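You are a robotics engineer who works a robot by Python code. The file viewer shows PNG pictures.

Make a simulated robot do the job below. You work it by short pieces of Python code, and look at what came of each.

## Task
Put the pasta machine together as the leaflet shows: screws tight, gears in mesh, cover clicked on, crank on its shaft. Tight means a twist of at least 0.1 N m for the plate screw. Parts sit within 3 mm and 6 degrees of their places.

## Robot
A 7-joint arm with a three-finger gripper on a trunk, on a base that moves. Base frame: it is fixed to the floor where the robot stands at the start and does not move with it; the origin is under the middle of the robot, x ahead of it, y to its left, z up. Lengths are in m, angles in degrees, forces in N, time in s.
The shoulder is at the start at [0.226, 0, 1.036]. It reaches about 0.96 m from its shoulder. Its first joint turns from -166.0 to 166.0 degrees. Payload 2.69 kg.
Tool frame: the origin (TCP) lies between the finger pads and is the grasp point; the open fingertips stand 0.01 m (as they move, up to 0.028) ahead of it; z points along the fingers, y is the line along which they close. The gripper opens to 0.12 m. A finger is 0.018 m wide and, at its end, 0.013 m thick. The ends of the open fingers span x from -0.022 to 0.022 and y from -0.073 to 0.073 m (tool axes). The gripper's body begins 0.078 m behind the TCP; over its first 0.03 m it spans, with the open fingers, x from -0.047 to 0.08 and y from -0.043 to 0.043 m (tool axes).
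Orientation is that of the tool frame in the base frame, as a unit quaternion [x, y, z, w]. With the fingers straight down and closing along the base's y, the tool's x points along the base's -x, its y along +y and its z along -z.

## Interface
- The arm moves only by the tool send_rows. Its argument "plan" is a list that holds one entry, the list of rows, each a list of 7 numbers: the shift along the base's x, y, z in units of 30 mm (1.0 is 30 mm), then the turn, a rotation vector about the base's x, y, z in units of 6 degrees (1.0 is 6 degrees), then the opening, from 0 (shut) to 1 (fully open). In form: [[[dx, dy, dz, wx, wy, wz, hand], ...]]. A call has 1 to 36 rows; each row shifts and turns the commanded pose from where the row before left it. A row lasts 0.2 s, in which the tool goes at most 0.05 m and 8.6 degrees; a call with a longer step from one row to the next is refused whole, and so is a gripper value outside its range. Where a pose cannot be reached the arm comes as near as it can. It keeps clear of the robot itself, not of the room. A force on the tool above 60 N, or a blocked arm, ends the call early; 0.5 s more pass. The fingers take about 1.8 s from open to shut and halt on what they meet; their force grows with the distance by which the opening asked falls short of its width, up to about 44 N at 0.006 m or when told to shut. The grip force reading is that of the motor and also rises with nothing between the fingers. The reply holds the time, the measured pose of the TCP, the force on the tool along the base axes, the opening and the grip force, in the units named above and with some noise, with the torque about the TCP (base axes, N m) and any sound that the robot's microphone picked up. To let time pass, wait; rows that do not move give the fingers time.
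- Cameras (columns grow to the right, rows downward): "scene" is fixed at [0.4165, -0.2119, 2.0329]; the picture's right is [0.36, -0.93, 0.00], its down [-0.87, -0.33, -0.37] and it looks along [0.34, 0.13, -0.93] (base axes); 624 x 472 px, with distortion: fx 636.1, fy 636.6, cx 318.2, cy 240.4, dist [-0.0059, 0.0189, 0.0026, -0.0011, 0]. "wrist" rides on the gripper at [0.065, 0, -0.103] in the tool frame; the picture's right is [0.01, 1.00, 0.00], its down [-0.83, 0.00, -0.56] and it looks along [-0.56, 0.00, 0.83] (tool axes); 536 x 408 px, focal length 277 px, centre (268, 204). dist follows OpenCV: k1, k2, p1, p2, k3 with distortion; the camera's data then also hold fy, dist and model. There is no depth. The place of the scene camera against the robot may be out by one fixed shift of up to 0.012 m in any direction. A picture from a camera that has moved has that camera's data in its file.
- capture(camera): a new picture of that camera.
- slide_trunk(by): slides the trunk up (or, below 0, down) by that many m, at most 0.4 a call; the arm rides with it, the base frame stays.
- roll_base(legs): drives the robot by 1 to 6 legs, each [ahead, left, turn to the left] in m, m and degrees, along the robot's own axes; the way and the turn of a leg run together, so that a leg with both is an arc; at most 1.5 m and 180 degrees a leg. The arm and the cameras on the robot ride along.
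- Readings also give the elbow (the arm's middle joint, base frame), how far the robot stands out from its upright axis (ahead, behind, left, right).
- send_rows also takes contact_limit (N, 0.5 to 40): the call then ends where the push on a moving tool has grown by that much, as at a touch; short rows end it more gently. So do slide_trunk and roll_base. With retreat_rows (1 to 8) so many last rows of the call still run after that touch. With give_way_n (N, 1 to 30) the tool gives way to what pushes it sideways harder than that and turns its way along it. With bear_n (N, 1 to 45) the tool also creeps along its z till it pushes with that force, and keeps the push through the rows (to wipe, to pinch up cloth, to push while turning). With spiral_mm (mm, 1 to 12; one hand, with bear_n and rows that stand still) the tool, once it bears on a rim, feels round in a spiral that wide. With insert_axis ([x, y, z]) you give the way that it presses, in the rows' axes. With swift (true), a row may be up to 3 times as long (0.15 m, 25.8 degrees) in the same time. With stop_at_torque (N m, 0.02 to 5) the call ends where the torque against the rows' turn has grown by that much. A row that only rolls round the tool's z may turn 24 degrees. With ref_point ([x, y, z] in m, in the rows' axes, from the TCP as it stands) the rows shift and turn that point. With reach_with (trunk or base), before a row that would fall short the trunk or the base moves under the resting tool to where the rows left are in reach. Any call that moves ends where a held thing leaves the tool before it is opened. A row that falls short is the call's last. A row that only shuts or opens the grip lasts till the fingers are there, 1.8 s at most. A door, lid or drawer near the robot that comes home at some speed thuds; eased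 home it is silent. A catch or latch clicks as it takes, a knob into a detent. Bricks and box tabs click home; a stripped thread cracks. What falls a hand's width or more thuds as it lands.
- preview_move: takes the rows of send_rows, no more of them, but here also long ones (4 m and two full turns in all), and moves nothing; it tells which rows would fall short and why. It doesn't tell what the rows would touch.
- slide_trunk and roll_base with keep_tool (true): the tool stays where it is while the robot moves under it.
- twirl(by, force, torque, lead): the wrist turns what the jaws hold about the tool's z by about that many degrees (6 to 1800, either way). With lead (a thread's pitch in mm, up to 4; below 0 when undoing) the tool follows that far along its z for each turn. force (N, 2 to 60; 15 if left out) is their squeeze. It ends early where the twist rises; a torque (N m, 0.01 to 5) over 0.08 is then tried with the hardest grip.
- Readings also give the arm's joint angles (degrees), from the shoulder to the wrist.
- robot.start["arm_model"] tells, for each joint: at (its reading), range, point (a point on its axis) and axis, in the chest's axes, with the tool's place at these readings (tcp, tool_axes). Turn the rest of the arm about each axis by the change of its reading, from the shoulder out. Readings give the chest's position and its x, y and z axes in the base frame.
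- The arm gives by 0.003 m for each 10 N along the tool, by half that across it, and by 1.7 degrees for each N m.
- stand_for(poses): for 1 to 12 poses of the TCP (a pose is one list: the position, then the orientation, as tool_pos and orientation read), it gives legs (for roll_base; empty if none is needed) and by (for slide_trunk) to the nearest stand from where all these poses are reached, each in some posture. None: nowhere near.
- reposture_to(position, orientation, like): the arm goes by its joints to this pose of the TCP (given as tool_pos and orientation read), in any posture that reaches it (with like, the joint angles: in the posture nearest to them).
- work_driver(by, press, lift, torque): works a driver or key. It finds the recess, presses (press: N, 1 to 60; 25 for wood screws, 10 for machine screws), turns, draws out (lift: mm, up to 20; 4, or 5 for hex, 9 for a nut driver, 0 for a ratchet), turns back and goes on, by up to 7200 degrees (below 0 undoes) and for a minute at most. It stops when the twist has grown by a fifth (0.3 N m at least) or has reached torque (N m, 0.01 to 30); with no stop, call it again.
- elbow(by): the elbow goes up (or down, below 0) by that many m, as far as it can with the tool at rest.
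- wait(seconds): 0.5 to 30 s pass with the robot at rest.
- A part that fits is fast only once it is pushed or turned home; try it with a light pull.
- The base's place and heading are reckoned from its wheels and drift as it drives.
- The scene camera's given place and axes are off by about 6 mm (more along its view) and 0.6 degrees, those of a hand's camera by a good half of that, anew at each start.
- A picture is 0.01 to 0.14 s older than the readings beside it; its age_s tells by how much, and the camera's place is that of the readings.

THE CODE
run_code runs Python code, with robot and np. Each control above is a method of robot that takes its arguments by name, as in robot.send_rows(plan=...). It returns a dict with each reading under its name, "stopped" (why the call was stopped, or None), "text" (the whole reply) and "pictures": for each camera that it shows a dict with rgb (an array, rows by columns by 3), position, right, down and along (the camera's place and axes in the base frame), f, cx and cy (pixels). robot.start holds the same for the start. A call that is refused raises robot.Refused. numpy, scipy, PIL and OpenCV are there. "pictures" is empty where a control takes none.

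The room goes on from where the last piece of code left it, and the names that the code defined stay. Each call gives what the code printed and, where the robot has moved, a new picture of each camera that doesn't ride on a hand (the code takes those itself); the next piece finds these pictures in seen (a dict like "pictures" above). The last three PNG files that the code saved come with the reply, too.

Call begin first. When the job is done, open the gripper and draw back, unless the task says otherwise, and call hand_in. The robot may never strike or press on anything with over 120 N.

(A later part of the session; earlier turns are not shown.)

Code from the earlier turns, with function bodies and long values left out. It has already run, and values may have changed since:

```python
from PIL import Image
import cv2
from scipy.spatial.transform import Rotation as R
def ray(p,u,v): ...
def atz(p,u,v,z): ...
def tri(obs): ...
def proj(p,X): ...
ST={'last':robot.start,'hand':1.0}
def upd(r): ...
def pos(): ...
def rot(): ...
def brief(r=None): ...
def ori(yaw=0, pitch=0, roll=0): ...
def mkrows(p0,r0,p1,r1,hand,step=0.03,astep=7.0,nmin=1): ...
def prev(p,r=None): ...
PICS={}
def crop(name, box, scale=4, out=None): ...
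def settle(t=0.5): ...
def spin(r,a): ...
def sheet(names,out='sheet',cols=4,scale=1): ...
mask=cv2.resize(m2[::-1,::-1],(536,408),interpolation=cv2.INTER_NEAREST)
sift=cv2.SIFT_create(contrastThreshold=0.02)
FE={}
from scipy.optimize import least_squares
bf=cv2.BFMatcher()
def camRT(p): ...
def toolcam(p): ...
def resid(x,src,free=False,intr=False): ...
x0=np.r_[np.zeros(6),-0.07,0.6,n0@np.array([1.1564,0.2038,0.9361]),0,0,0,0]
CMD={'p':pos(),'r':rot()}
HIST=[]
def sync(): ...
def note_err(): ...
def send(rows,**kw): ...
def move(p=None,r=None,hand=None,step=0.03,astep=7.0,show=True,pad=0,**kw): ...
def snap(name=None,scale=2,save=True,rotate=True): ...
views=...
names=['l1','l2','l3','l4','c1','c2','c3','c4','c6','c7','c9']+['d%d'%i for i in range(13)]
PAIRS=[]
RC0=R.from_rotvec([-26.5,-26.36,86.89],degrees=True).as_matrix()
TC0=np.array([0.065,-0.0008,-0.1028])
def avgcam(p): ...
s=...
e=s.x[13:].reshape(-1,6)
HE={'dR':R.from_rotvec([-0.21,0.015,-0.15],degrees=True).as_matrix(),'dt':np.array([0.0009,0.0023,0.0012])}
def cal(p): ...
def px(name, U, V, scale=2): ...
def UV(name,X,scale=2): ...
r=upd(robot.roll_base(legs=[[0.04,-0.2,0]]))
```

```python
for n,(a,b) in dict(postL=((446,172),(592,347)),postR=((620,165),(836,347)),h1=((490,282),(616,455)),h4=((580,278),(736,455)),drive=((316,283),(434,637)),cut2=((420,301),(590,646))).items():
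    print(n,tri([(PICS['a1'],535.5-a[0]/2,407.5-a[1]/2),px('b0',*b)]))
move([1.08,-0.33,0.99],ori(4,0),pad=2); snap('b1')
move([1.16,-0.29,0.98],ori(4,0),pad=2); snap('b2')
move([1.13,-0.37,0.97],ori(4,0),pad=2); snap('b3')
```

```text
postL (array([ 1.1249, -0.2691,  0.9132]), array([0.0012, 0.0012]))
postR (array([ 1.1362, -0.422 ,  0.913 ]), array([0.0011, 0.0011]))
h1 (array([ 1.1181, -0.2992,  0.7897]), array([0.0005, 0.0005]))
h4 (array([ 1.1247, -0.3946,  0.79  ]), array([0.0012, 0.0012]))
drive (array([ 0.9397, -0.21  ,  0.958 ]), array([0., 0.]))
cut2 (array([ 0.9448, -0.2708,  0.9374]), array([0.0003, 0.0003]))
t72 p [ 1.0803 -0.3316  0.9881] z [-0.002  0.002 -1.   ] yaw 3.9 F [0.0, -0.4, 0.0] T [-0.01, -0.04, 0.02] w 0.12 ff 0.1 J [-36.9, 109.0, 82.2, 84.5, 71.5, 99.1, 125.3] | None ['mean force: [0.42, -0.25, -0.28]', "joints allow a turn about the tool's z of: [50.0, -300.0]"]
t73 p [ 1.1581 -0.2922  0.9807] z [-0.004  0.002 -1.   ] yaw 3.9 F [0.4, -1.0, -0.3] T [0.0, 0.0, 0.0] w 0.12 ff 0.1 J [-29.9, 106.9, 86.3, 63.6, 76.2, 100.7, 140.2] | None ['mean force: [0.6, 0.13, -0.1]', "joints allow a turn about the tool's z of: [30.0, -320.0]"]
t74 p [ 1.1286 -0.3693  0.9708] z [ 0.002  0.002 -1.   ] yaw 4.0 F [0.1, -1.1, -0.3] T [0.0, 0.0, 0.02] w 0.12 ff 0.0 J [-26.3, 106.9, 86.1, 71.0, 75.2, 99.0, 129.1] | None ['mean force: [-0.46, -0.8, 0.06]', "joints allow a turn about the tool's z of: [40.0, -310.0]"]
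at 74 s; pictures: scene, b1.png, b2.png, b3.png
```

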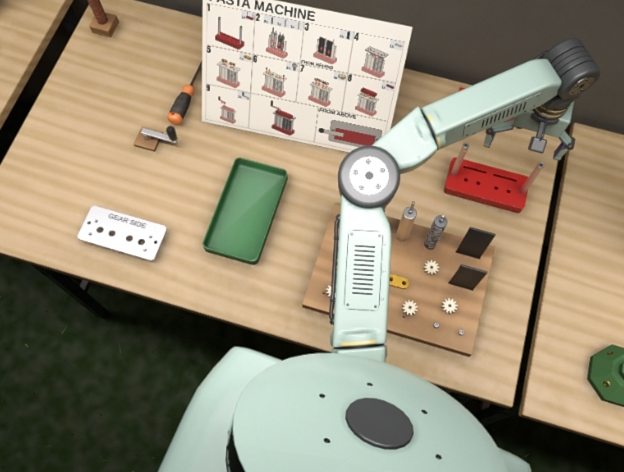

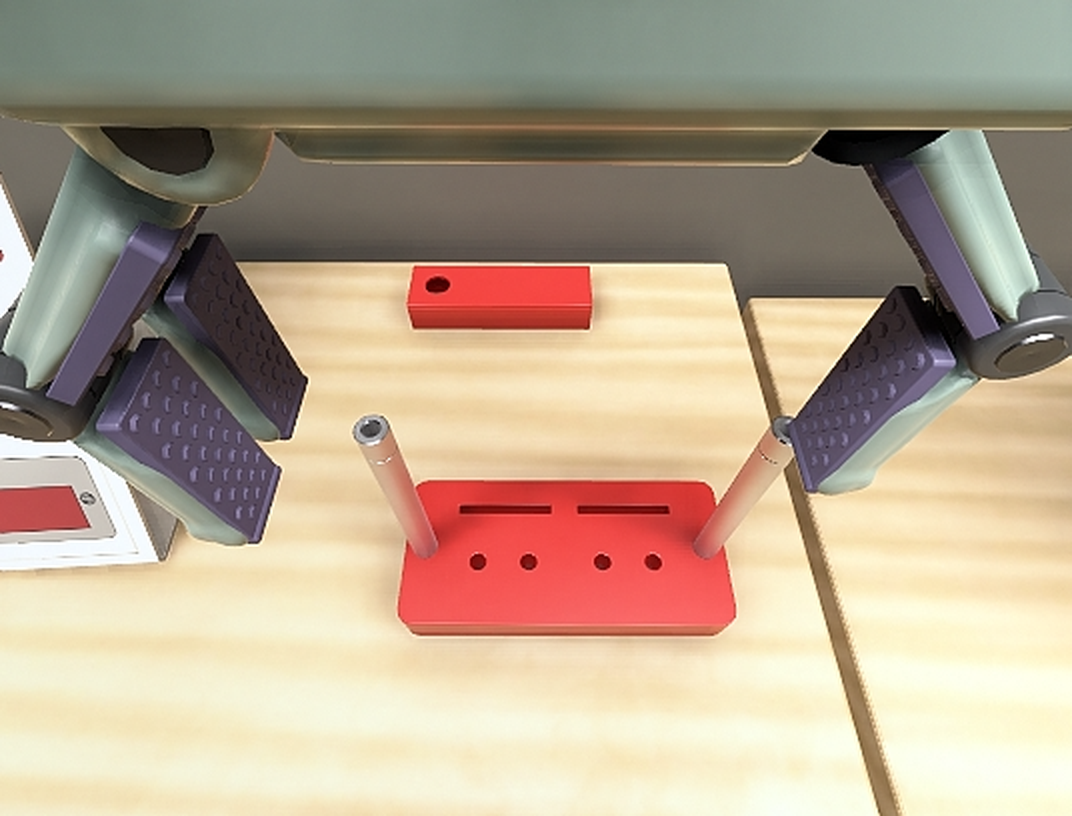

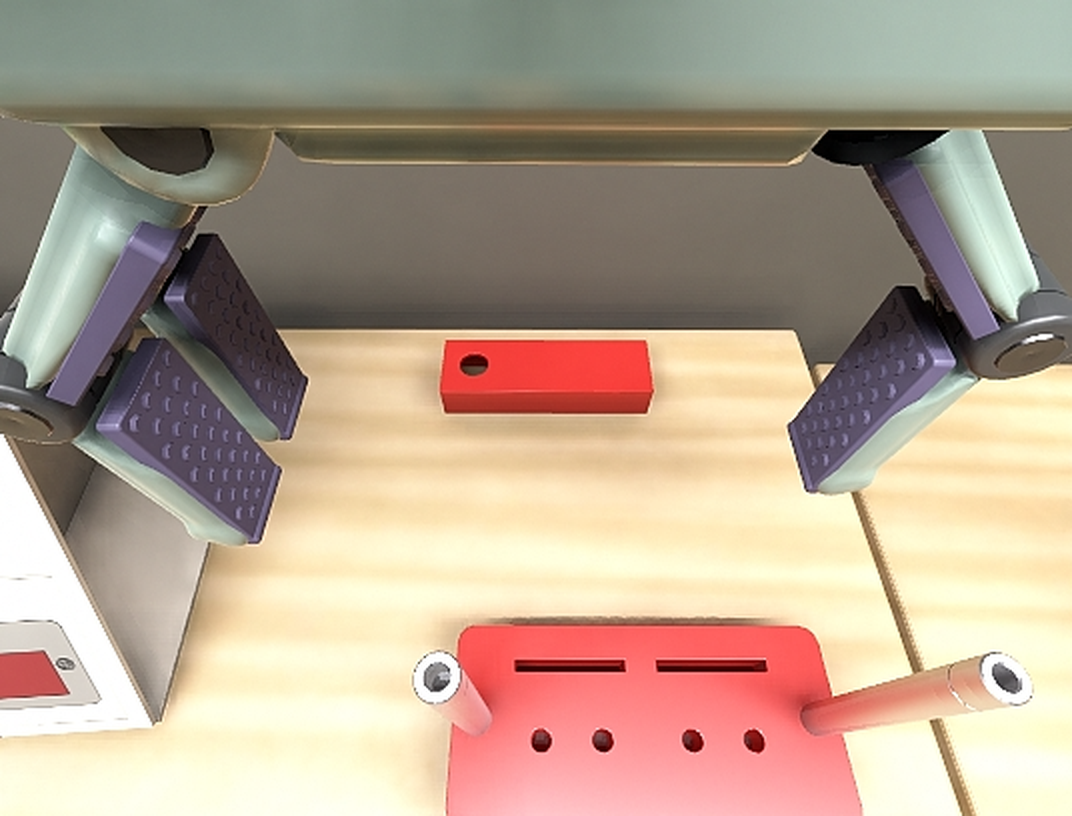

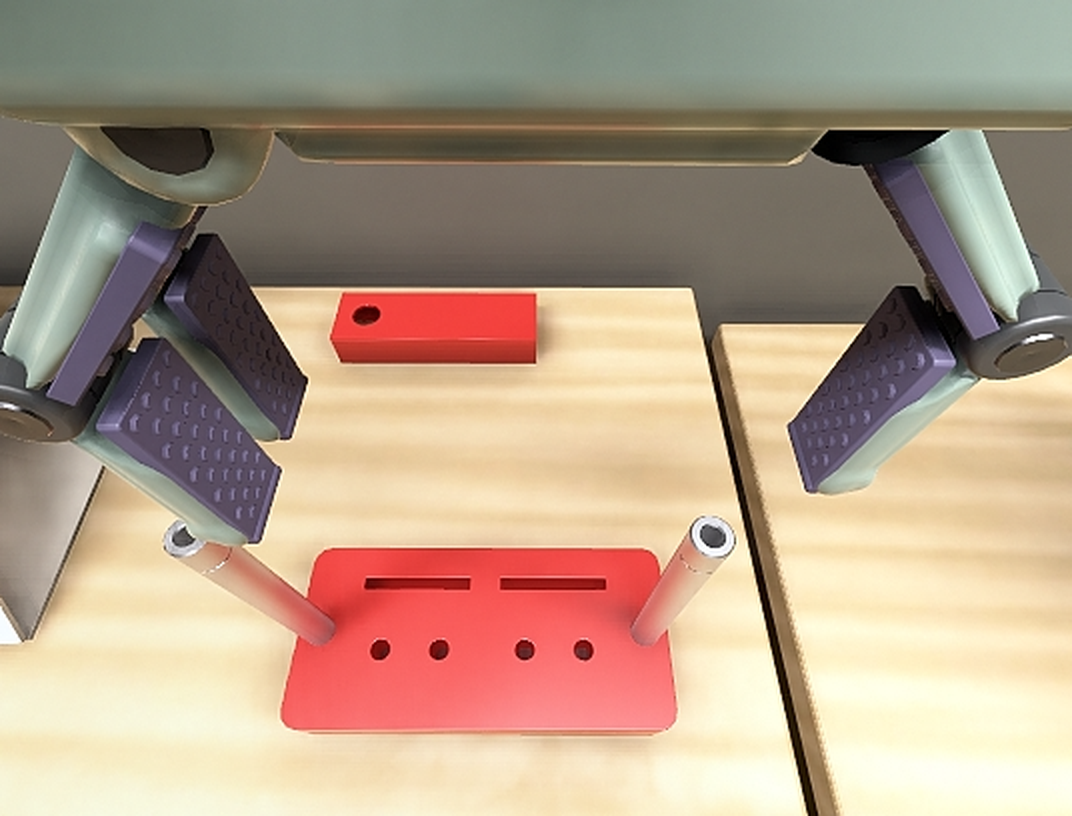

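```python
def rimg(name): return PICS[name]['rgb'][::-1,::-1].astype(np.float32)
def blob(name,U,V,rad,chan=0,dark=True,scale=2,frac=0.5):
    # centroid of the dark (or bright) blob round U,V (saved-picture coordinates); rad in the same units
    im=rimg(name); g=im[...,chan] if isinstance(chan,int) else im@np.array(chan,np.float32)
    S=8; cu,cv=U/scale,V/scale; rr=rad/scale
    x0,y0=int(cu-rr*2),int(cv-rr*2); n=int(rr*4)+2
    sub=cv2.resize(np.ascontiguousarray(g[max(y0,0):y0+n,max(x0,0):x0+n]),None,fx=S,fy=S,interpolation=cv2.INTER_LINEAR); x0=max(x0,0);y0=max(y0,0)
    if not dark: sub=-sub
    yy,xx=np.mgrid[:sub.shape[0],:sub.shape[1]]; X=x0+(xx+.5)/S; Y=y0+(yy+.5)/S
    d=np.hypot(X-cu,Y-cv); bg=np.median(sub[(d>rr*1.35)&(d<rr*1.8)]); fg=np.percentile(sub[d<rr],30)
    m=((sub<fg*frac+bg*(1-frac))&(d<rr*1.5)).astype(np.uint8)
    cs,_=cv2.findContours(m,cv2.RETR_EXTERNAL,cv2.CHAIN_APPROX_NONE); c=cv2.convexHull(max(cs,key=cv2.contourArea)); M=cv2.moments(c)
    return (x0+(M['m10']/M['m00']+.5)/S)*scale,(y0+(M['m01']/M['m00']+.5)/S)*scale,2*np.sqrt(M['m00']/np.pi)/S*scale
H={'b0':[(616,455),(651,455),(701,455),(736,455)],'b1':[(478,562),(528,562),(602,562),(653,562)],'b2':[(541,741),(603,741),(693,741),(754,741)],'b3':[(380,650),(439,650),(524,650),(583,650)]}
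HP=[]
for i in range(4):
    ob=[px(n,*blob(n,*H[n][i],7 if n=='b0' else 11)[:2]) for n in H]
    X,res=tri(ob); HP.append(X); print(X,res*1000,blob('b2',*H['b2'][i],11))
HP=np.array(HP); print(np.linalg.norm(np.diff(HP,axis=0),axis=1))
print(tri([px('b0',592,347),px('b1',371,430),px('b2',437,677)]))
print(tri([px('b0',836,347),px('b2',1006,678),px('b3',712,537)]))
print(tri([px('b0',557,270),px('b1',437,285),px('b2',474,365),px('b3',366,315)]))
move([1.0,-0.27,1.03],ori(4,0),pad=2); 
move([0.9,-0.24,1.02],ori(4,0),pad=2); snap('r1')
move([0.95,-0.15,1.02],ori(4,0),pad=2); snap('r2')
move([0.95,-0.3,1.02],ori(4,0),pad=2); snap('r3')
```

```text
[ 1.1113 -0.2984  0.8027] [0.2322 0.7008 0.5683 0.7355] (541.4195707514045, 741.2817693703183, np.float64(21.290215544369623))
[ 1.1134 -0.3251  0.8025] [0.2728 0.7381 0.5302 0.7442] (602.9368308648139, 740.9384464969213, np.float64(21.86735069732041))
[ 1.1163 -0.3641  0.8025] [0.2227 0.7703 0.5206 0.7827] (692.7695385669155, 741.067897481059, np.float64(21.780750598204072))
[ 1.1184 -0.3909  0.8022] [0.2968 0.8184 0.544  0.7689] (754.3717148859374, 741.2158200095874, np.float64(21.68738447974591))
[0.0268 0.0391 0.0269]
(array([ 1.1168, -0.2694,  0.9237]), array([0.0001, 0.0001, 0.    ]))
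(array([ 1.1285, -0.4183,  0.9229]), array([0.0012, 0.0005, 0.001 ]))
(array([ 1.3158, -0.2404,  0.802 ]), array([0.0004, 0.0006, 0.0004, 0.0009]))
t76 p [ 1.0009 -0.2683  1.031 ] z [ 0.004 -0.002 -1.   ] yaw 3.9 F [0.2, -1.5, -1.4] T [-0.02, 0.02, 0.02] w 0.12 ff 0.0 J [-53.4, 111.6, 72.8, 99.9, 65.3, 101.8, 123.2] | None ['mean force: [-0.5, 0.14, 0.16]', "joints allow a turn about the tool's z of: [50.0, -300.0]"]
t78 p [ 0.8999 -0.2386  1.02  ] z [ 0.004 -0.002 -1.   ] yaw 3.9 F [-0.8, -0.1, 0.4] T [-0.01, -0.01, 0.03] w 0.12 ff 0.1 J [-68.4, 109.5, 64.5, 119.4, 60.3, 100.8, 117.4] | None ['mean force: [-0.81, -0.11, 0.22]', "joints allow a turn about the tool's z of: [60.0, -40.0]"]
t79 p [ 0.9496 -0.1522  1.0214] z [ 0.004 -0.004 -1.   ] yaw 3.9 F [0.3, -0.7, -0.3] T [0.03, -0.01, -0.02] w 0.12 ff 0.1 J [-71.7, 105.7, 67.1, 108.4, 67.0, 105.5, 132.6] | None ['mean force: [0.37, 0.23, 0.06]', "joints allow a turn about the tool's z of: [40.0, -60.0]"]
t80 p [ 0.948  -0.2994  1.0195] z [ 0.004  0.002 -1.   ] yaw 4.1 F [0.5, -0.1, 0.5] T [-0.03, 0.01, -0.05] w 0.12 ff 0.1 J [-55.1, 112.3, 70.2, 110.4, 62.0, 99.3, 114.0] | None ['mean force: [0.14, -0.78, -0.19]', "joints allow a turn about the tool's z of: [60.0, -290.0]"]
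at 80 s; pictures: scene, r1.png, r2.png, r3.png
```

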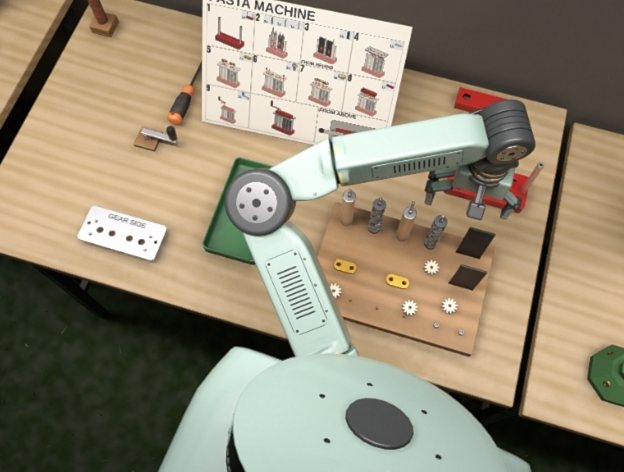

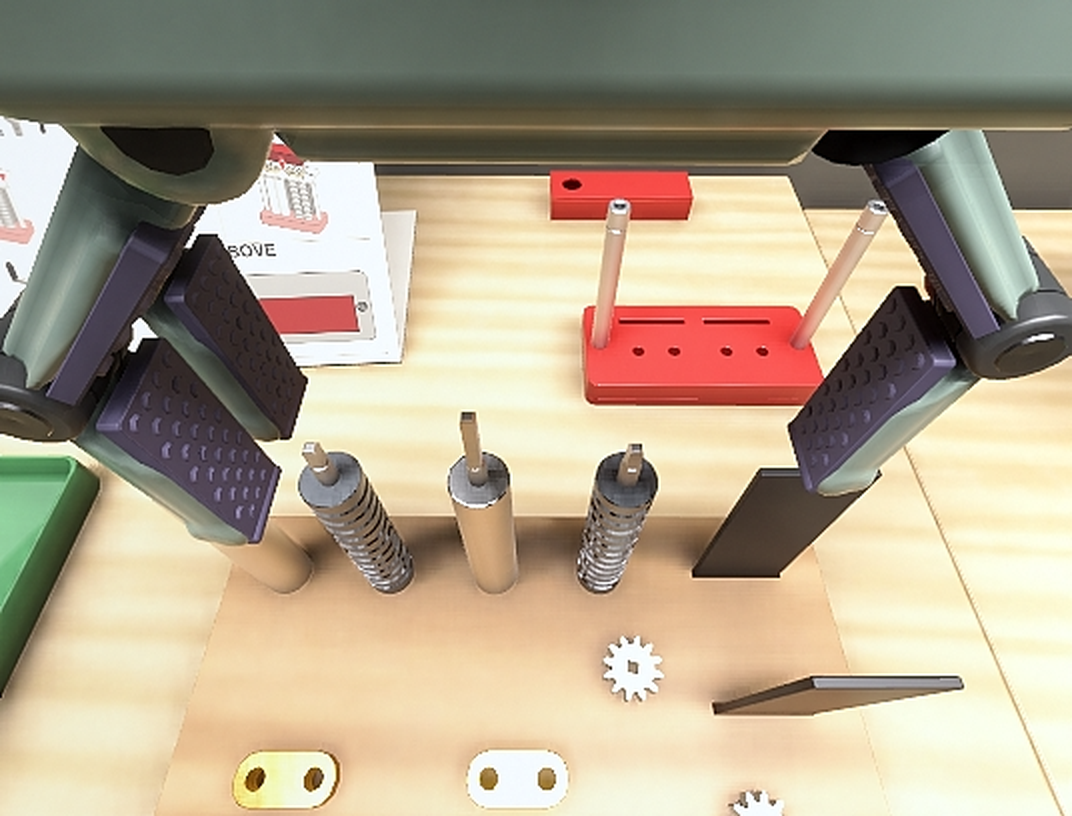

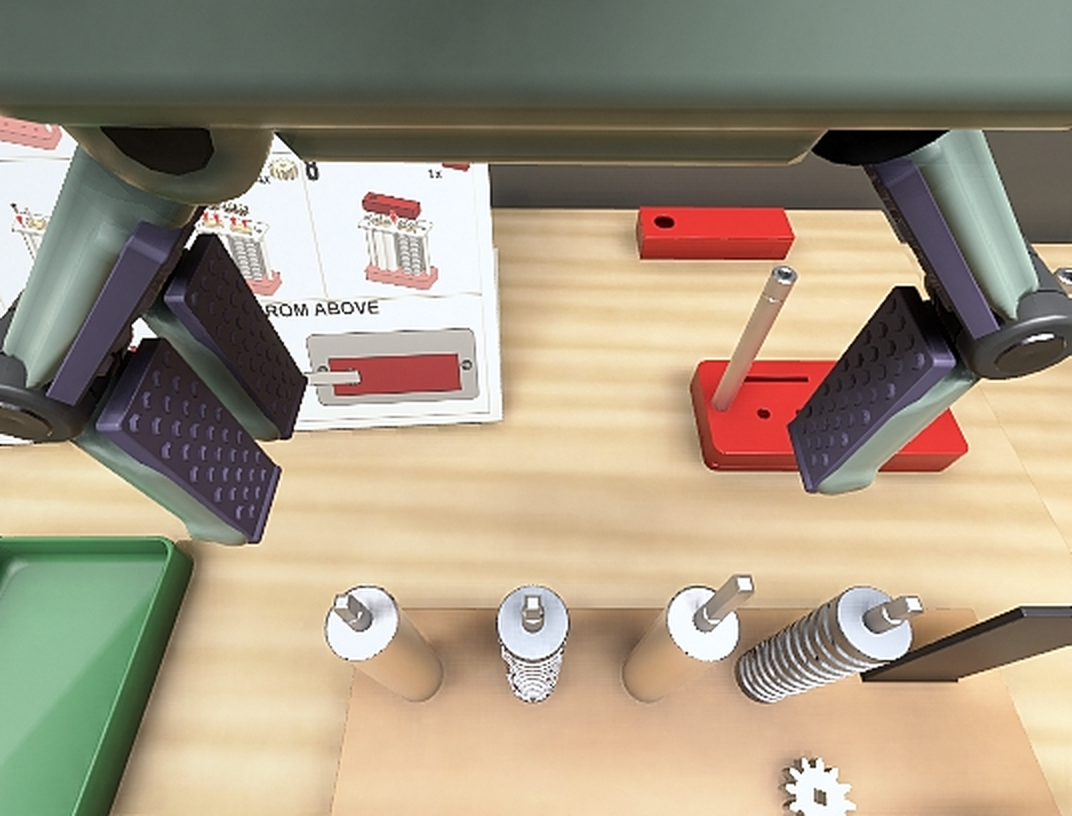

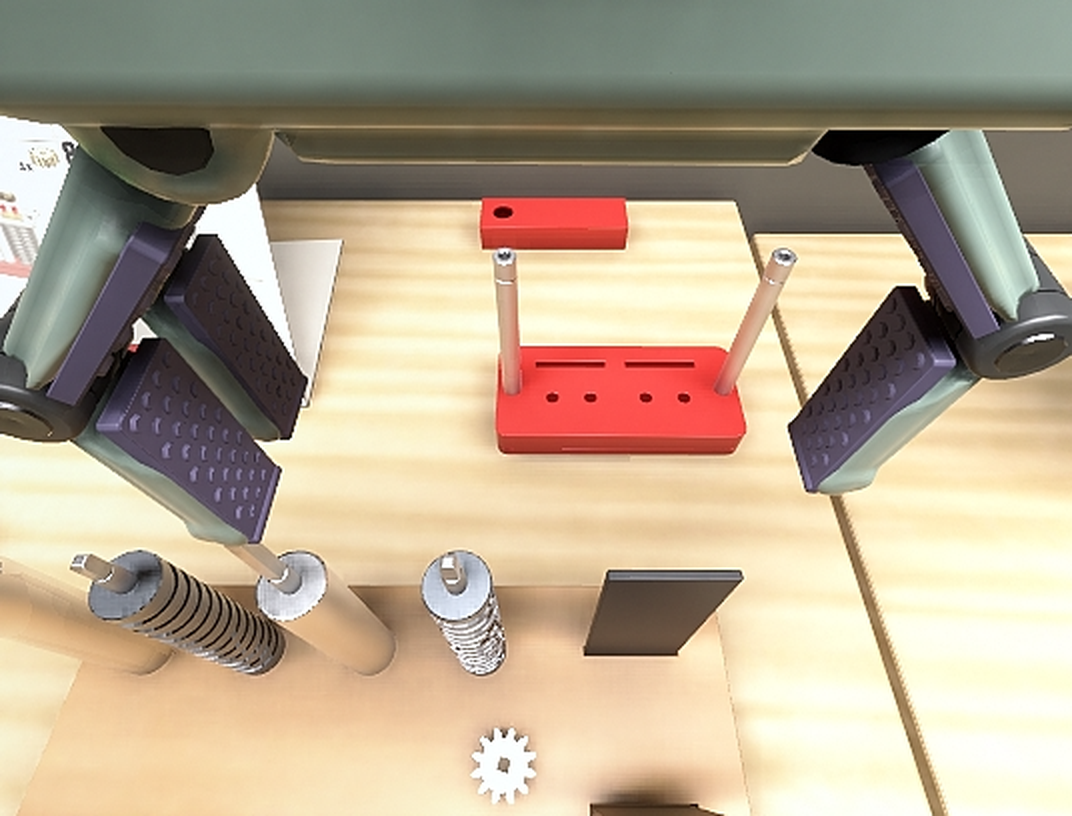

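```python
def go(p,r=None,**kw):
    r=CMD['r'] if r is None else r
    t=prev(p,r)
    if 'every row' not in t: print('NOT MOVED:',t); return None
    return move(p,r,**kw)
go([0.84,-0.22,1.0],ori(4,0),pad=2); snap('g1')
print(ST['last']['elbow'])
go([0.82,-0.18,0.93],ori(4,-15),pad=2); snap('g2')
print(ST['last']['elbow'])
go([0.79,-0.27,0.93],ori(4,-10),pad=2); snap('g3')
print(ST['last']['elbow'])
```

```text
t82 p [ 0.8365 -0.2191  0.9987] z [ 0.006 -0.002 -1.   ] yaw 3.9 F [0.1, -0.3, 0.2] T [-0.04, -0.01, 0.0] w 0.12 ff 0.2 J [-77.4, 105.1, 59.4, 131.4, 58.2, 101.0, 114.4] | None ['mean force: [-0.7, 0.33, 0.02]', "joints allow a turn about the tool's z of: [60.0, -30.0]"]
[0.644, 0.076, 1.1466]
t83 p [ 0.818  -0.1806  0.9301] z [-0.255 -0.023 -0.967] yaw 4.0 F [0.7, -0.6, 0.1] T [0.01, 0.02, -0.02] w 0.12 ff 0.2 J [-80.7, 102.3, 74.1, 129.8, 57.7, 101.9, 122.4] | None ['mean force: [0.15, 0.31, -0.6]', "joints allow a turn about the tool's z of: [50.0, -40.0]"]
[0.6305, 0.085, 1.1217]
t85 p [ 0.7886 -0.2694  0.9333] z [-0.171 -0.012 -0.985] yaw 3.8 F [0.5, 0.1, 0.2] T [0.06, -0.01, 0.0] w 0.12 ff 0.0 J [-72.3, 107.2, 69.9, 138.5, 54.2, 92.5, 106.2] | None ['mean force: [-0.3, -0.31, -0.04]', "joints allow a turn about the tool's z of: [80.0, -30.0]"]
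[0.6731, 0.0601, 1.1526]
at 85 s; pictures: scene, g1.png, g2.png, g3.png
```

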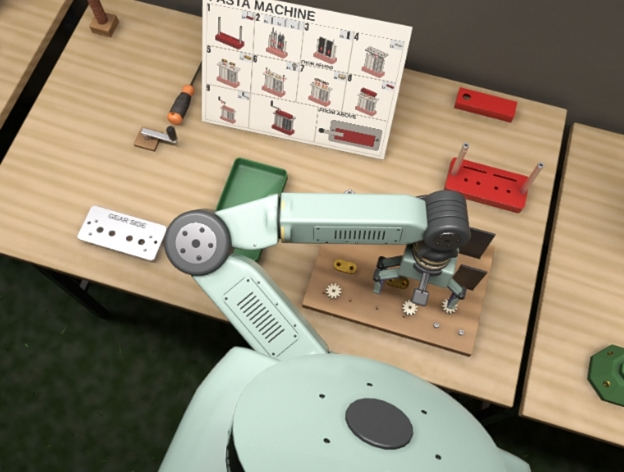

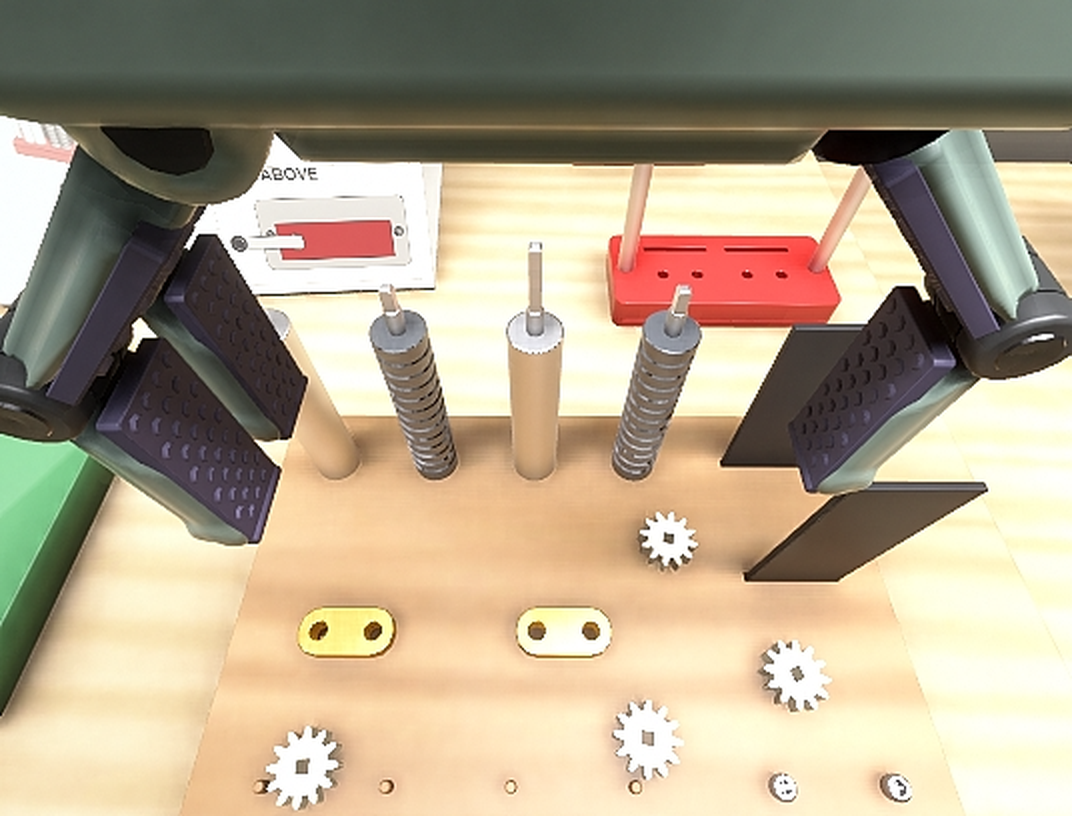

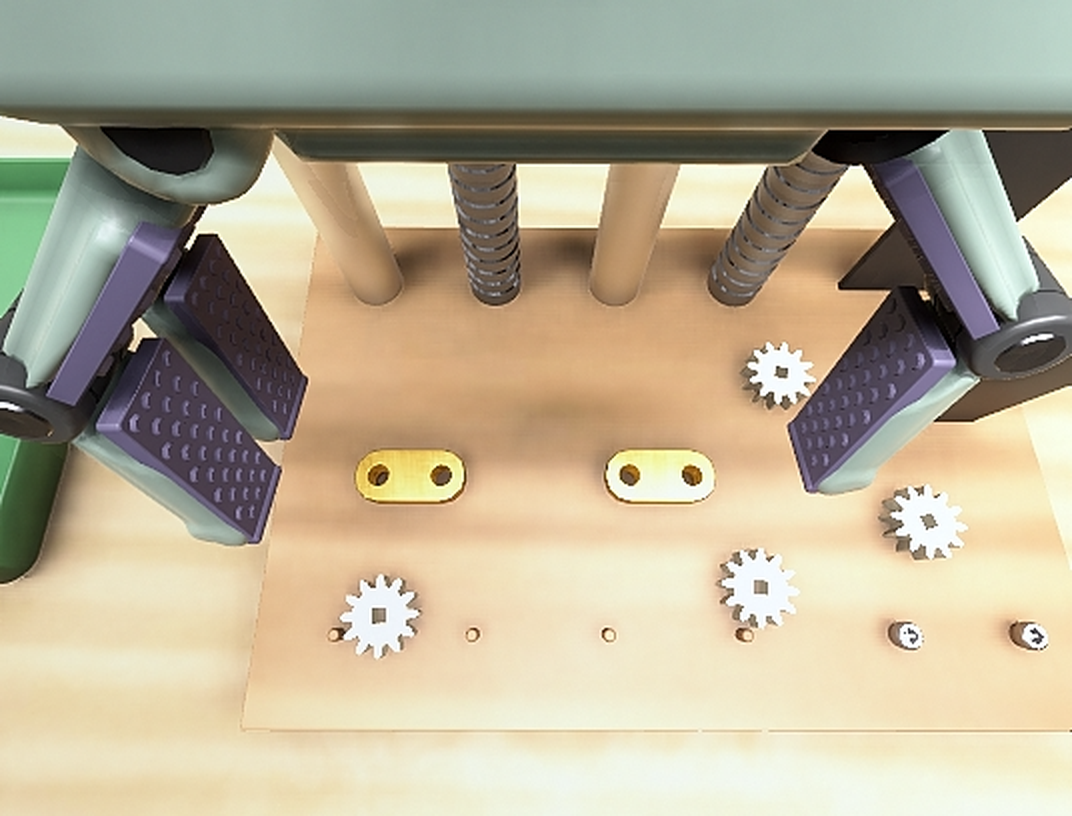

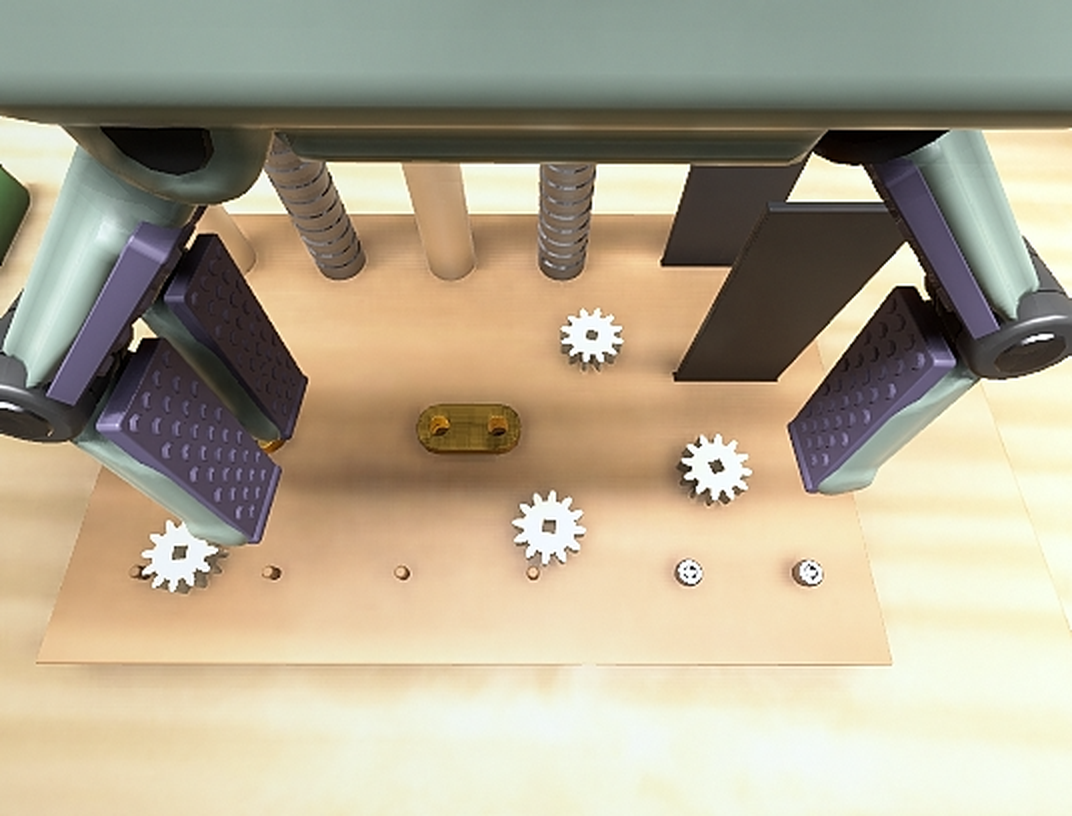

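```python
OBS={
'h1':{'b0':(616,455),'b1':(478,562),'b2':(541,741),'b3':(380,650),'r1':(638,351),'r2':(763,413),'r3':(552,398),'g1':(662,274)},
'h2':{'b0':(651,455),'b1':(528,562),'b2':(603,741),'b3':(439,650),'r1':(674,351),'r3':(590,398),'g1':(697,274)},
'h3':{'b0':(701,455),'b1':(602,562),'b2':(693,741),'b3':(524,650),'r1':(726,351),'r3':(645,398),'g1':(747,274)},
'h4':{'b0':(736,455),'b1':(653,562),'b2':(754,741),'b3':(583,650),'r1':(762,351),'r3':(683,398),'g1':(781,274)},
'cov':{'b0':(557,270),'b1':(437,285),'b2':(474,365),'b3':(366,315),'r1':(571,184),'r2':(664,222),'r3':(502,212)}}
for k in OBS:
    for n in OBS[k]:
        OBS[k][n]=blob(n,*OBS[k][n],{'b1':9,'b2':11,'b3':11}.get(n,6)*(1.4 if k=='cov' else 1))[:2]
OBS.update({
'pL':{'b0':(592,347),'b1':(371,430),'b2':(437,677),'r1':(619,206),'r2':(783,274),'r3':(505,257)},
'pR':{'b0':(836,347),'b2':(1006,678),'b3':(712,537),'r1':(877,206),'r3':(783,257)},
'gA':{'r1':(633,667),'r2':(820,797),'r3':(504,765),'g1':(669,538),'g2':(782,372),'g3':(591,335),'b0':(602,797)},
'gB':{'g1':(798,674),'g2':(929,521),'g3':(716,466)},
'gC':{'g1':(648,738),'g2':(761,587),'g3':(549,526)},
'gD':{'g1':(302,767),'g2':(378,615),'g3':(180,553)},
'l1a':{'r1':(254,779),'g1':(318,631),'g2':(378,475)},
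'l1b':{'r1':(314,779),'g1':(372,631),'g2':(441,475)},
'l2a':{'r1':(488,779),'g1':(537,631),'g2':(629,475),'g3':(439,425)},
'l2b':{'r1':(547,779),'g1':(591,631),'g2':(692,475),'g3':(498,425)},
's1':{'g1':(786,787),'g2':(910,635),'g3':(690,572)},
's2':{'g1':(900,787),'g2':(1035,635),'g3':(811,572)},
'peg2':{'g1':(386,787),'g2':(472,634),'g3':(269,572)},
'peg3':{'g1':(511,787),'g2':(609,634),'g3':(401,572)},
'tD':{'b0':(434,637),'r1':(468,416),'r2':(742,583),'g1':(535,245)},
'tP':{'b0':(143,647),'r2':(343,602)},
'tC1':{'b0':(295,647),'r1':(310,448),'r2':(532,603),'r3':(80,563),'g1':(386,289)},
'tC2':{'b0':(590,647),'r1':(635,448),'r2':(913,603),'r3':(449,563),'g1':(683,289)},
'sc1L':{'b0':(714,647),'r1':(763,472),'r2':(1025,612),'r3':(609,575),'g1':(794,327)},
'sc1Lb':{'b0':(661,697),'r1':(693,576),'r2':(863,681),'r3':(584,655),'g1':(721,466),'g2':(839,290),'g3':(662,266)},
'sc2L':{'r1':(814,682),'g1':(840,487),'g3':(770,207)},
'sc2Lb':{'r1':(713,714),'g1':(744,580),'g3':(674,380)},
'bdBL':{'b0':(242,633),'g2':(319,228)},
'bdFL':{'g2':(241,730),'g3':(37,662)},
})
def BA(OBS,sp=0.0009,sr=0.07,spx=0.5,show=True):
    vs=sorted({n for k in OBS for n in OBS[k]}); ks=list(OBS); C={n:cal(PICS[n]) for n in vs}
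    X0=np.array([tri([px(n,*uv) for n,uv in OBS[k].items()])[0] for k in ks])
    def cams(x):
        o={}
        for i,n in enumerate(vs):
            e=x[3*len(ks)+6*i:][:6]; M=R.from_rotvec(e[:3]).as_matrix(); c=dict(C[n]); c['position']=c['position']+e[3:]
            for a in('right','down','along'): c[a]=M@c[a]
            o[n]=c
        return o
    def f(x):
        X=x[:3*len(ks)].reshape(-1,3); c=cams(x); out=[]
        for i,k in enumerate(ks):
            for n,(U,V) in OBS[k].items(): out+=list((proj(c[n],X[i])-[535.5-U/2,407.5-V/2])/spx)
        e=x[3*len(ks):].reshape(-1,6)
        return np.r_[out,(e[:,:3]/np.radians(sr)).ravel(),(e[:,3:]/sp).ravel()]
    s=least_squares(f,np.r_[X0.ravel(),np.zeros(6*len(vs))],loss='soft_l1',x_scale='jac')
    X=dict(zip(ks,s.x[:3*len(ks)].reshape(-1,3)))
    if show:
        print('rms',np.sqrt(np.mean(s.fun**2)))
        for k in ks: print(k,X[k])
        print(vs,(s.x[3*len(ks):].reshape(-1,6)[:,3:]*1000).round(1))
    return X,cams(s.x)
W,CAMS=BA(OBS)
print([np.linalg.norm(W[a]-W[b]) for a,b in(('h1','h2'),('h2','h3'),('h3','h4'),('pL','pR'),('l1a','l1b'),('s1','s2'),('tC1','tC2'))])
```

```text
rms 0.7524715716882497
h1 [ 1.1113 -0.2986  0.8027]
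h2 [ 1.1135 -0.3252  0.8026]
h3 [ 1.1164 -0.3642  0.8026]
h4 [ 1.1184 -0.391   0.8026]
cov [ 1.3149 -0.241   0.8028]
pL [ 1.1176 -0.2694  0.9222]
pR [ 1.1284 -0.4182  0.923 ]
gA [ 0.8919 -0.2886  0.8103]
gB [ 0.8279 -0.3459  0.8109]
gC [ 0.7959 -0.2737  0.8104]
gD [ 0.7734 -0.1199  0.8077]
l1a [ 0.8303 -0.1102  0.808 ]
l1b [ 0.8325 -0.1375  0.807 ]
l2a [ 0.8387 -0.2198  0.8082]
l2b [ 0.8407 -0.2472  0.8085]
s1 [ 0.7821 -0.3337  0.8072]
s2 [ 0.7858 -0.3837  0.8073]
peg2 [ 0.769  -0.1583  0.8054]
peg3 [ 0.7731 -0.2134  0.8054]
tD [ 0.9382 -0.2112  0.9665]
tP [ 0.9287 -0.0941  0.949 ]
tC1 [ 0.9337 -0.1518  0.9452]
tC2 [ 0.9428 -0.2708  0.9452]
sc1L [ 0.9511 -0.3267  0.9192]
sc1Lb [ 0.945  -0.3259  0.7999]
sc2L [ 0.8732 -0.3323  0.9181]
sc2Lb [ 0.8748 -0.3304  0.8004]
bdBL [ 0.9616 -0.0538  0.7991]
bdFL [ 0.7276 -0.0714  0.7992]
['b0', 'b1', 'b2', 'b3', 'g1', 'g2', 'g3', 'r1', 'r2', 'r3'] [[-0.4  0.2  0.3]
 [-0.2 -0.6  0.3]
 [ 0.5 -0.2 -0.5]
 [-0.1  0.7 -0.4]
 [-0.2 -0.4  0.2]
 [ 0.  -0.2  0.6]
 [ 0.3  0.2  0.1]
 [ 0.2  0.4 -0.6]
 [-0.2  0.1 -0.7]
 [ 0.  -0.2  0.7]]
[np.float64(0.026763849007109323), np.float64(0.039047985503216164), np.float64(0.02684630654549041), np.float64(0.14920012557136567), np.float64(0.027394381680084748), np.float64(0.05019915000118337), np.float64(0.11931902048161624)]
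at 85 s; pictures: none, as the robot has not moved
```

```python
def grip(h,show=True,n=1):
    ST['hand']=h
    r=send([[0,0,0,0,0,0,h]]*n)
    if show: brief()
    return r
go([0.80,-0.24,1.02],ori(4,0))
go([1.02,-0.2,1.02],ori(4,0),pad=2)
for i,h in enumerate([0.7,0.4,0.2,0.08,0.0]):
    grip(h,n=3); snap('f%d'%i,save=(i>=3))
sheet(['f0','f1','f2','f3'],cols=2,scale=1.5)
```

```text
t86 p [ 0.7992 -0.239   1.0222] z [ 0.004 -0.004 -1.   ] yaw 3.9 F [0.0, -0.1, 0.3] T [-0.06, 0.01, 0.02] w 0.12 ff 0.1 J [-80.0, 109.4, 53.4, 134.6, 50.3, 99.3, 111.1] | None ["joints allow a turn about the tool's z of: [70.0, -10.0]"]
t88 p [ 1.0213 -0.2015  1.0194] z [ 0.002 -0.004 -1.   ] yaw 3.9 F [0.5, 0.1, 0.3] T [0.01, 0.03, 0.0] w 0.12 ff 0.0 J [-58.5, 109.7, 74.3, 96.1, 68.2, 102.4, 132.9] | None ['mean force: [0.54, 0.42, -0.2]', "joints allow a turn about the tool's z of: [40.0, -310.0]"]
t89 p [ 1.0212 -0.2014  1.0196] z [ 0.002 -0.004 -1.   ] yaw 3.9 F [0.5, -0.2, -0.2] T [0.03, 0.03, 0.0] w 0.0839 ff 0.2 J [-58.5, 109.7, 74.3, 96.1, 68.2, 102.4, 132.9] | None ['mean force: [0.2, -0.09, 0.18]', "joints allow a turn about the tool's z of: [40.0, -310.0]"]
t91 p [ 1.0212 -0.2014  1.0196] z [ 0.002 -0.004 -1.   ] yaw 3.9 F [0.3, 0.0, 1.6] T [0.05, -0.02, -0.02] w 0.0481 ff 0.1 J [-58.5, 109.7, 74.3, 96.1, 68.2, 102.4, 132.9] | None ['mean force: [-0.05, -0.15, 0.04]', "joints allow a turn about the tool's z of: [40.0, -310.0]"]
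t92 p [ 1.0212 -0.2014  1.0196] z [ 0.002 -0.004 -1.   ] yaw 3.9 F [0.5, 0.0, 0.2] T [-0.02, 0.02, 0.03] w 0.0239 ff 0.0 J [-58.5, 109.7, 74.3, 96.1, 68.2, 102.4, 132.9] | None ['mean force: [0.09, 0.22, 0.13]', "joints allow a turn about the tool's z of: [40.0, -310.0]"]
t93 p [ 1.0212 -0.2014  1.0196] z [ 0.002 -0.004 -1.   ] yaw 3.9 F [-0.2, 0.3, 0.4] T [0.0, -0.01, 0.0] w 0.0095 ff 0.1 J [-58.5, 109.7, 74.3, 96.1, 68.2, 102.4, 132.9] | None ['mean force: [0.27, -0.27, 0.28]', "joints allow a turn about the tool's z of: [40.0, -310.0]"]
t94 p [ 1.0212 -0.2014  1.0196] z [ 0.002 -0.004 -1.   ] yaw 3.9 F [-0.6, -0.3, -1.0] T [-0.01, 0.02, 0.01] w 0.0 ff 35.4 J [-58.5, 109.7, 74.3, 96.1, 68.2, 102.4, 132.9] | None ['mean force: [-0.11, -0.13, -0.1]', "joints allow a turn about the tool's z of: [40.0, -310.0]"]
at 94 s; pictures: scene, f3.png, f4.png, sheet.png
```

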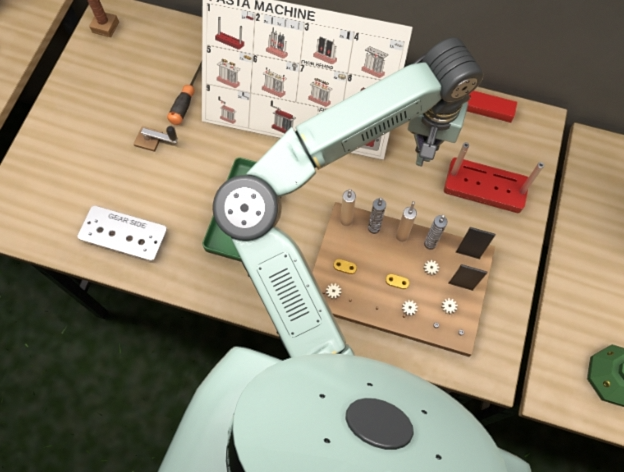

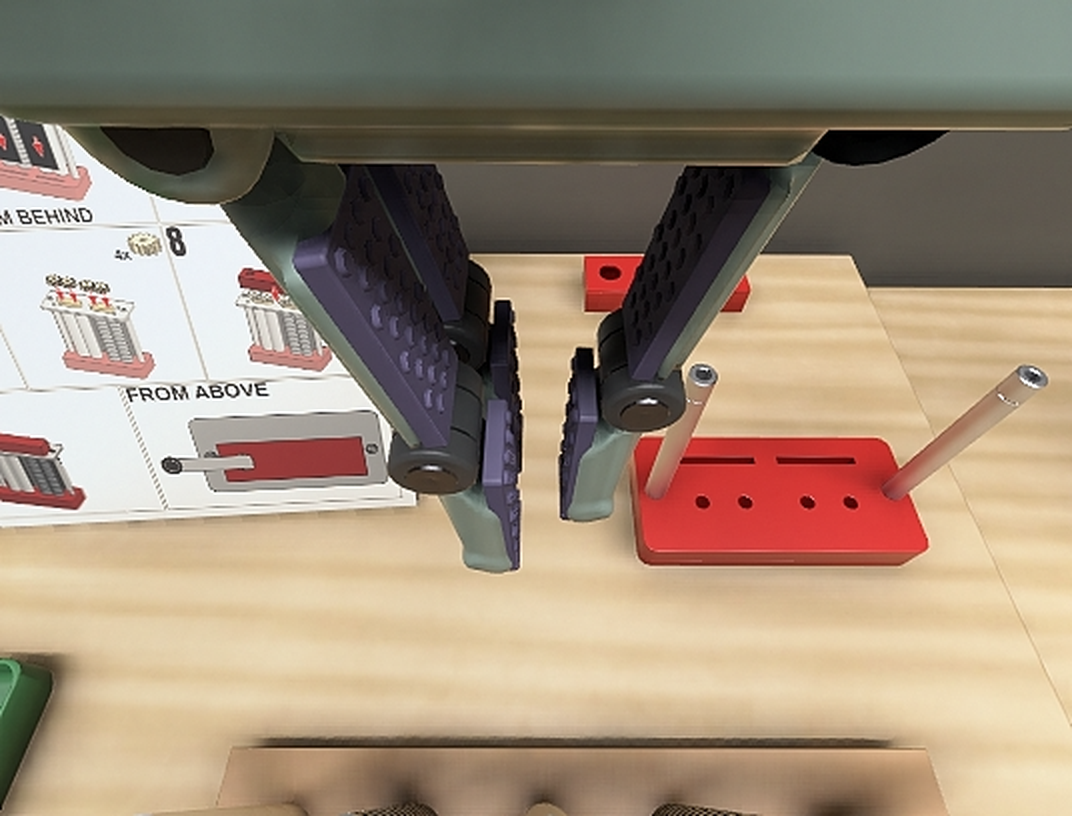

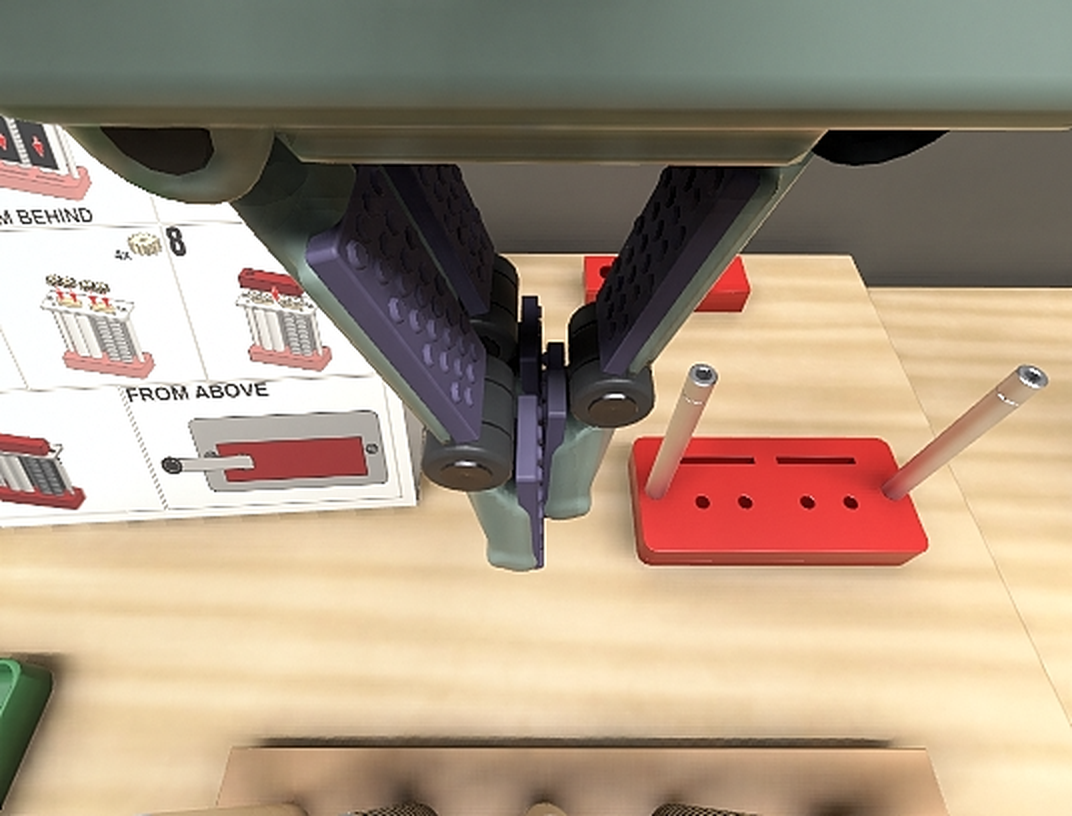

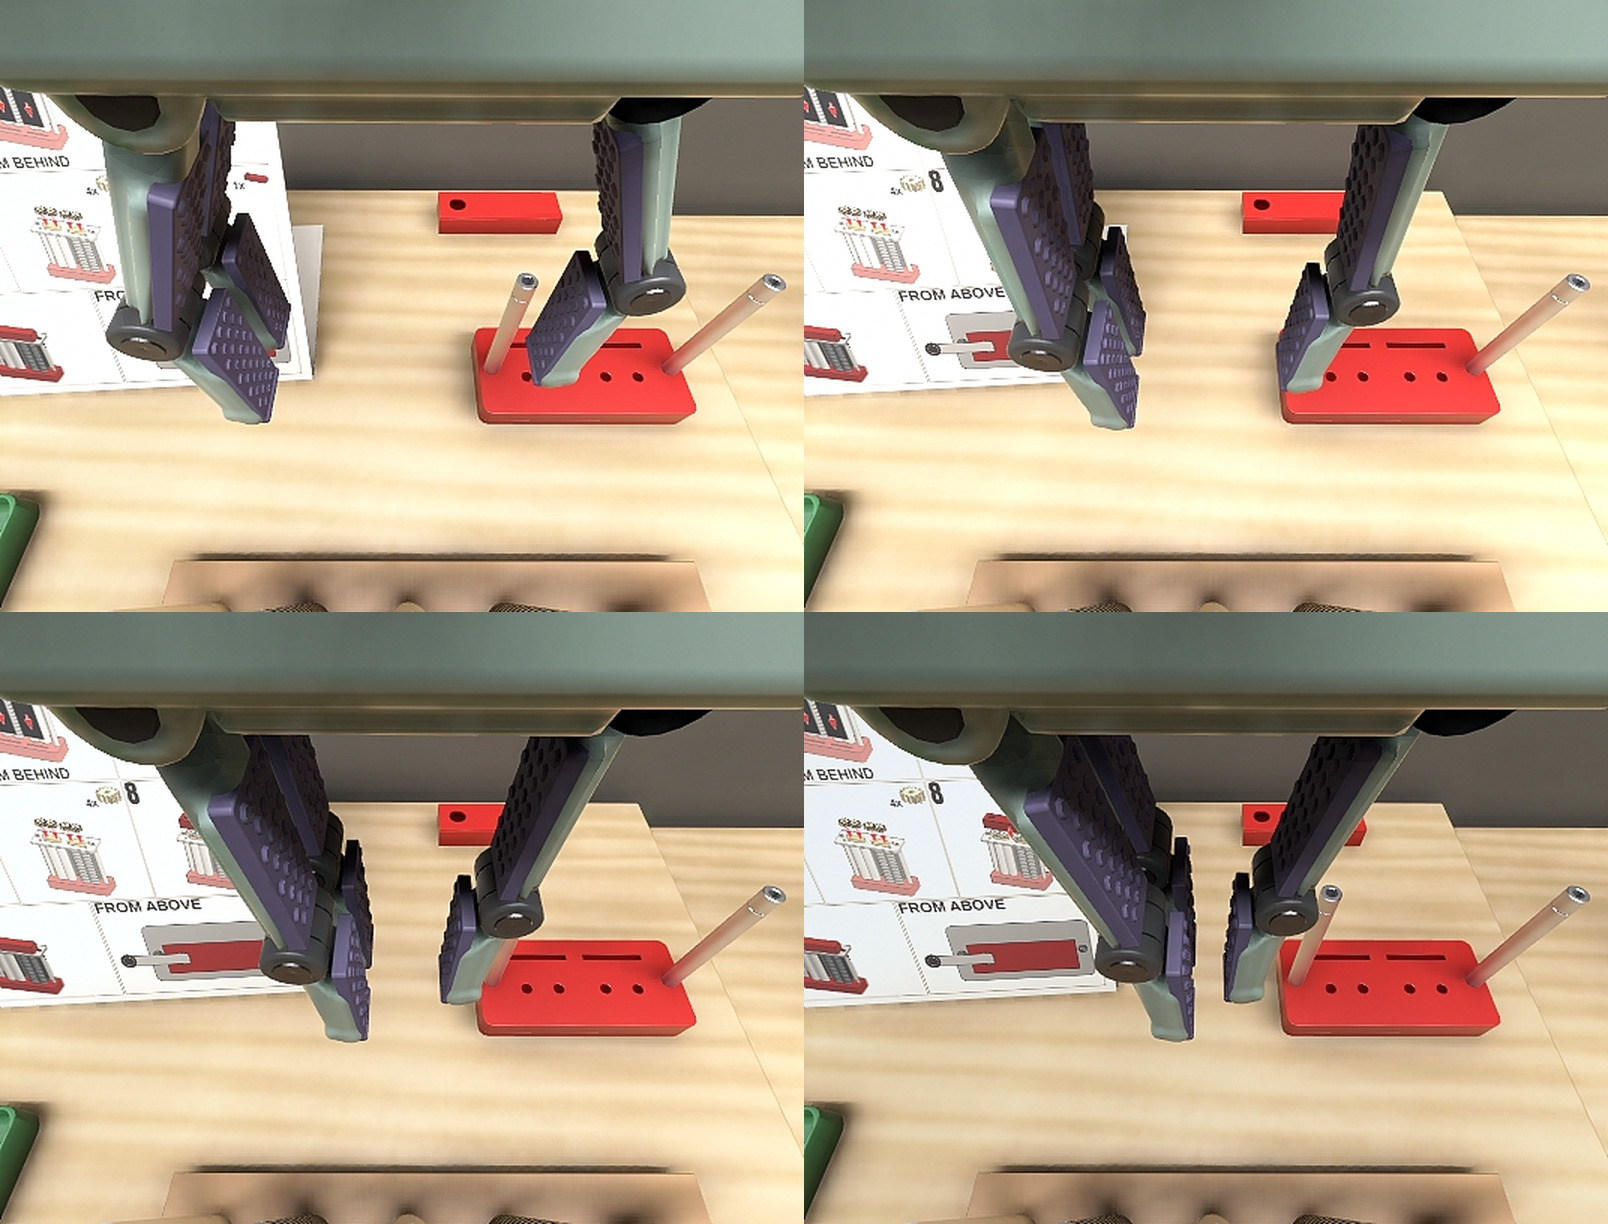

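```python
RTC=RC0@HE['dR']; TTC=TC0+RC0@HE['dt']
TCAM=dict(position=TTC,right=RTC[:,0],down=RTC[:,1],along=RTC[:,2],f=277.4,cx=267.5,cy=203.5)
print(TTC)
def tray(U,V,scale=2): return ray(TCAM,535.5-U/scale,407.5-V/scale)
def tat(U,V,ax,val,scale=2):
    o,r=tray(U,V,scale); return o+r*(val-o[ax])/r[ax]
def tUV(X,scale=2):
    u,v=proj(TCAM,X); return np.array([(535.5-u)*scale,(407.5-v)*scale])
for uv in [(281,468),(260,541),(307,379),(290,437),(160,340),(118,420),(218,236)]: print(uv,tat(*uv,1,0.06)*1000)
for uv in [(789,427),(812,491),(918,290),(950,365)]: print(uv,tat(*uv,1,-0.06)*1000)
print('closed',tat(543,568,0,0.0215)*1000,tat(548,518,0,0.009)*1000)
print('9.5',tat(520,570,0,0.0215)*1000,tat(561,520,0,0.009)*1000)
crop('f3',(180,130,360,300),7,'z1')
crop('b2',(0,100,180,290),6,'z2')
crop('f1',(130,130,400,300),6,'z3')
```

```text
[ 0.0624  0.0001 -0.1031]
(281, 468) [ 2.0378 60.     12.3244]
(260, 541) [19.6439 60.     12.5969]
(307, 379) [-23.8036  60.      12.1244]
(290, 437) [-6.3448 60.     12.2332]
(160, 340) [  4.8178  60.     -36.1641]
(118, 420) [ 20.0236  60.     -36.3925]
(218, 236) [-21.6529  60.     -35.0673]
(789, 427) [ -8.3579 -60.       9.4003]
(812, 491) [  9.2455 -60.       7.634 ]
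(918, 290) [ -2.6049 -60.     -40.7149]
(950, 365) [ 11.5639 -60.     -39.5228]
closed [21.5    -1.3499 23.7056] [ 9.     -2.5758 24.2274]
9.5 [21.5     3.9936 25.2876] [ 9.     -5.7944 25.4163]
at 94 s; pictures: z1.png, z2.png, z3.png
```

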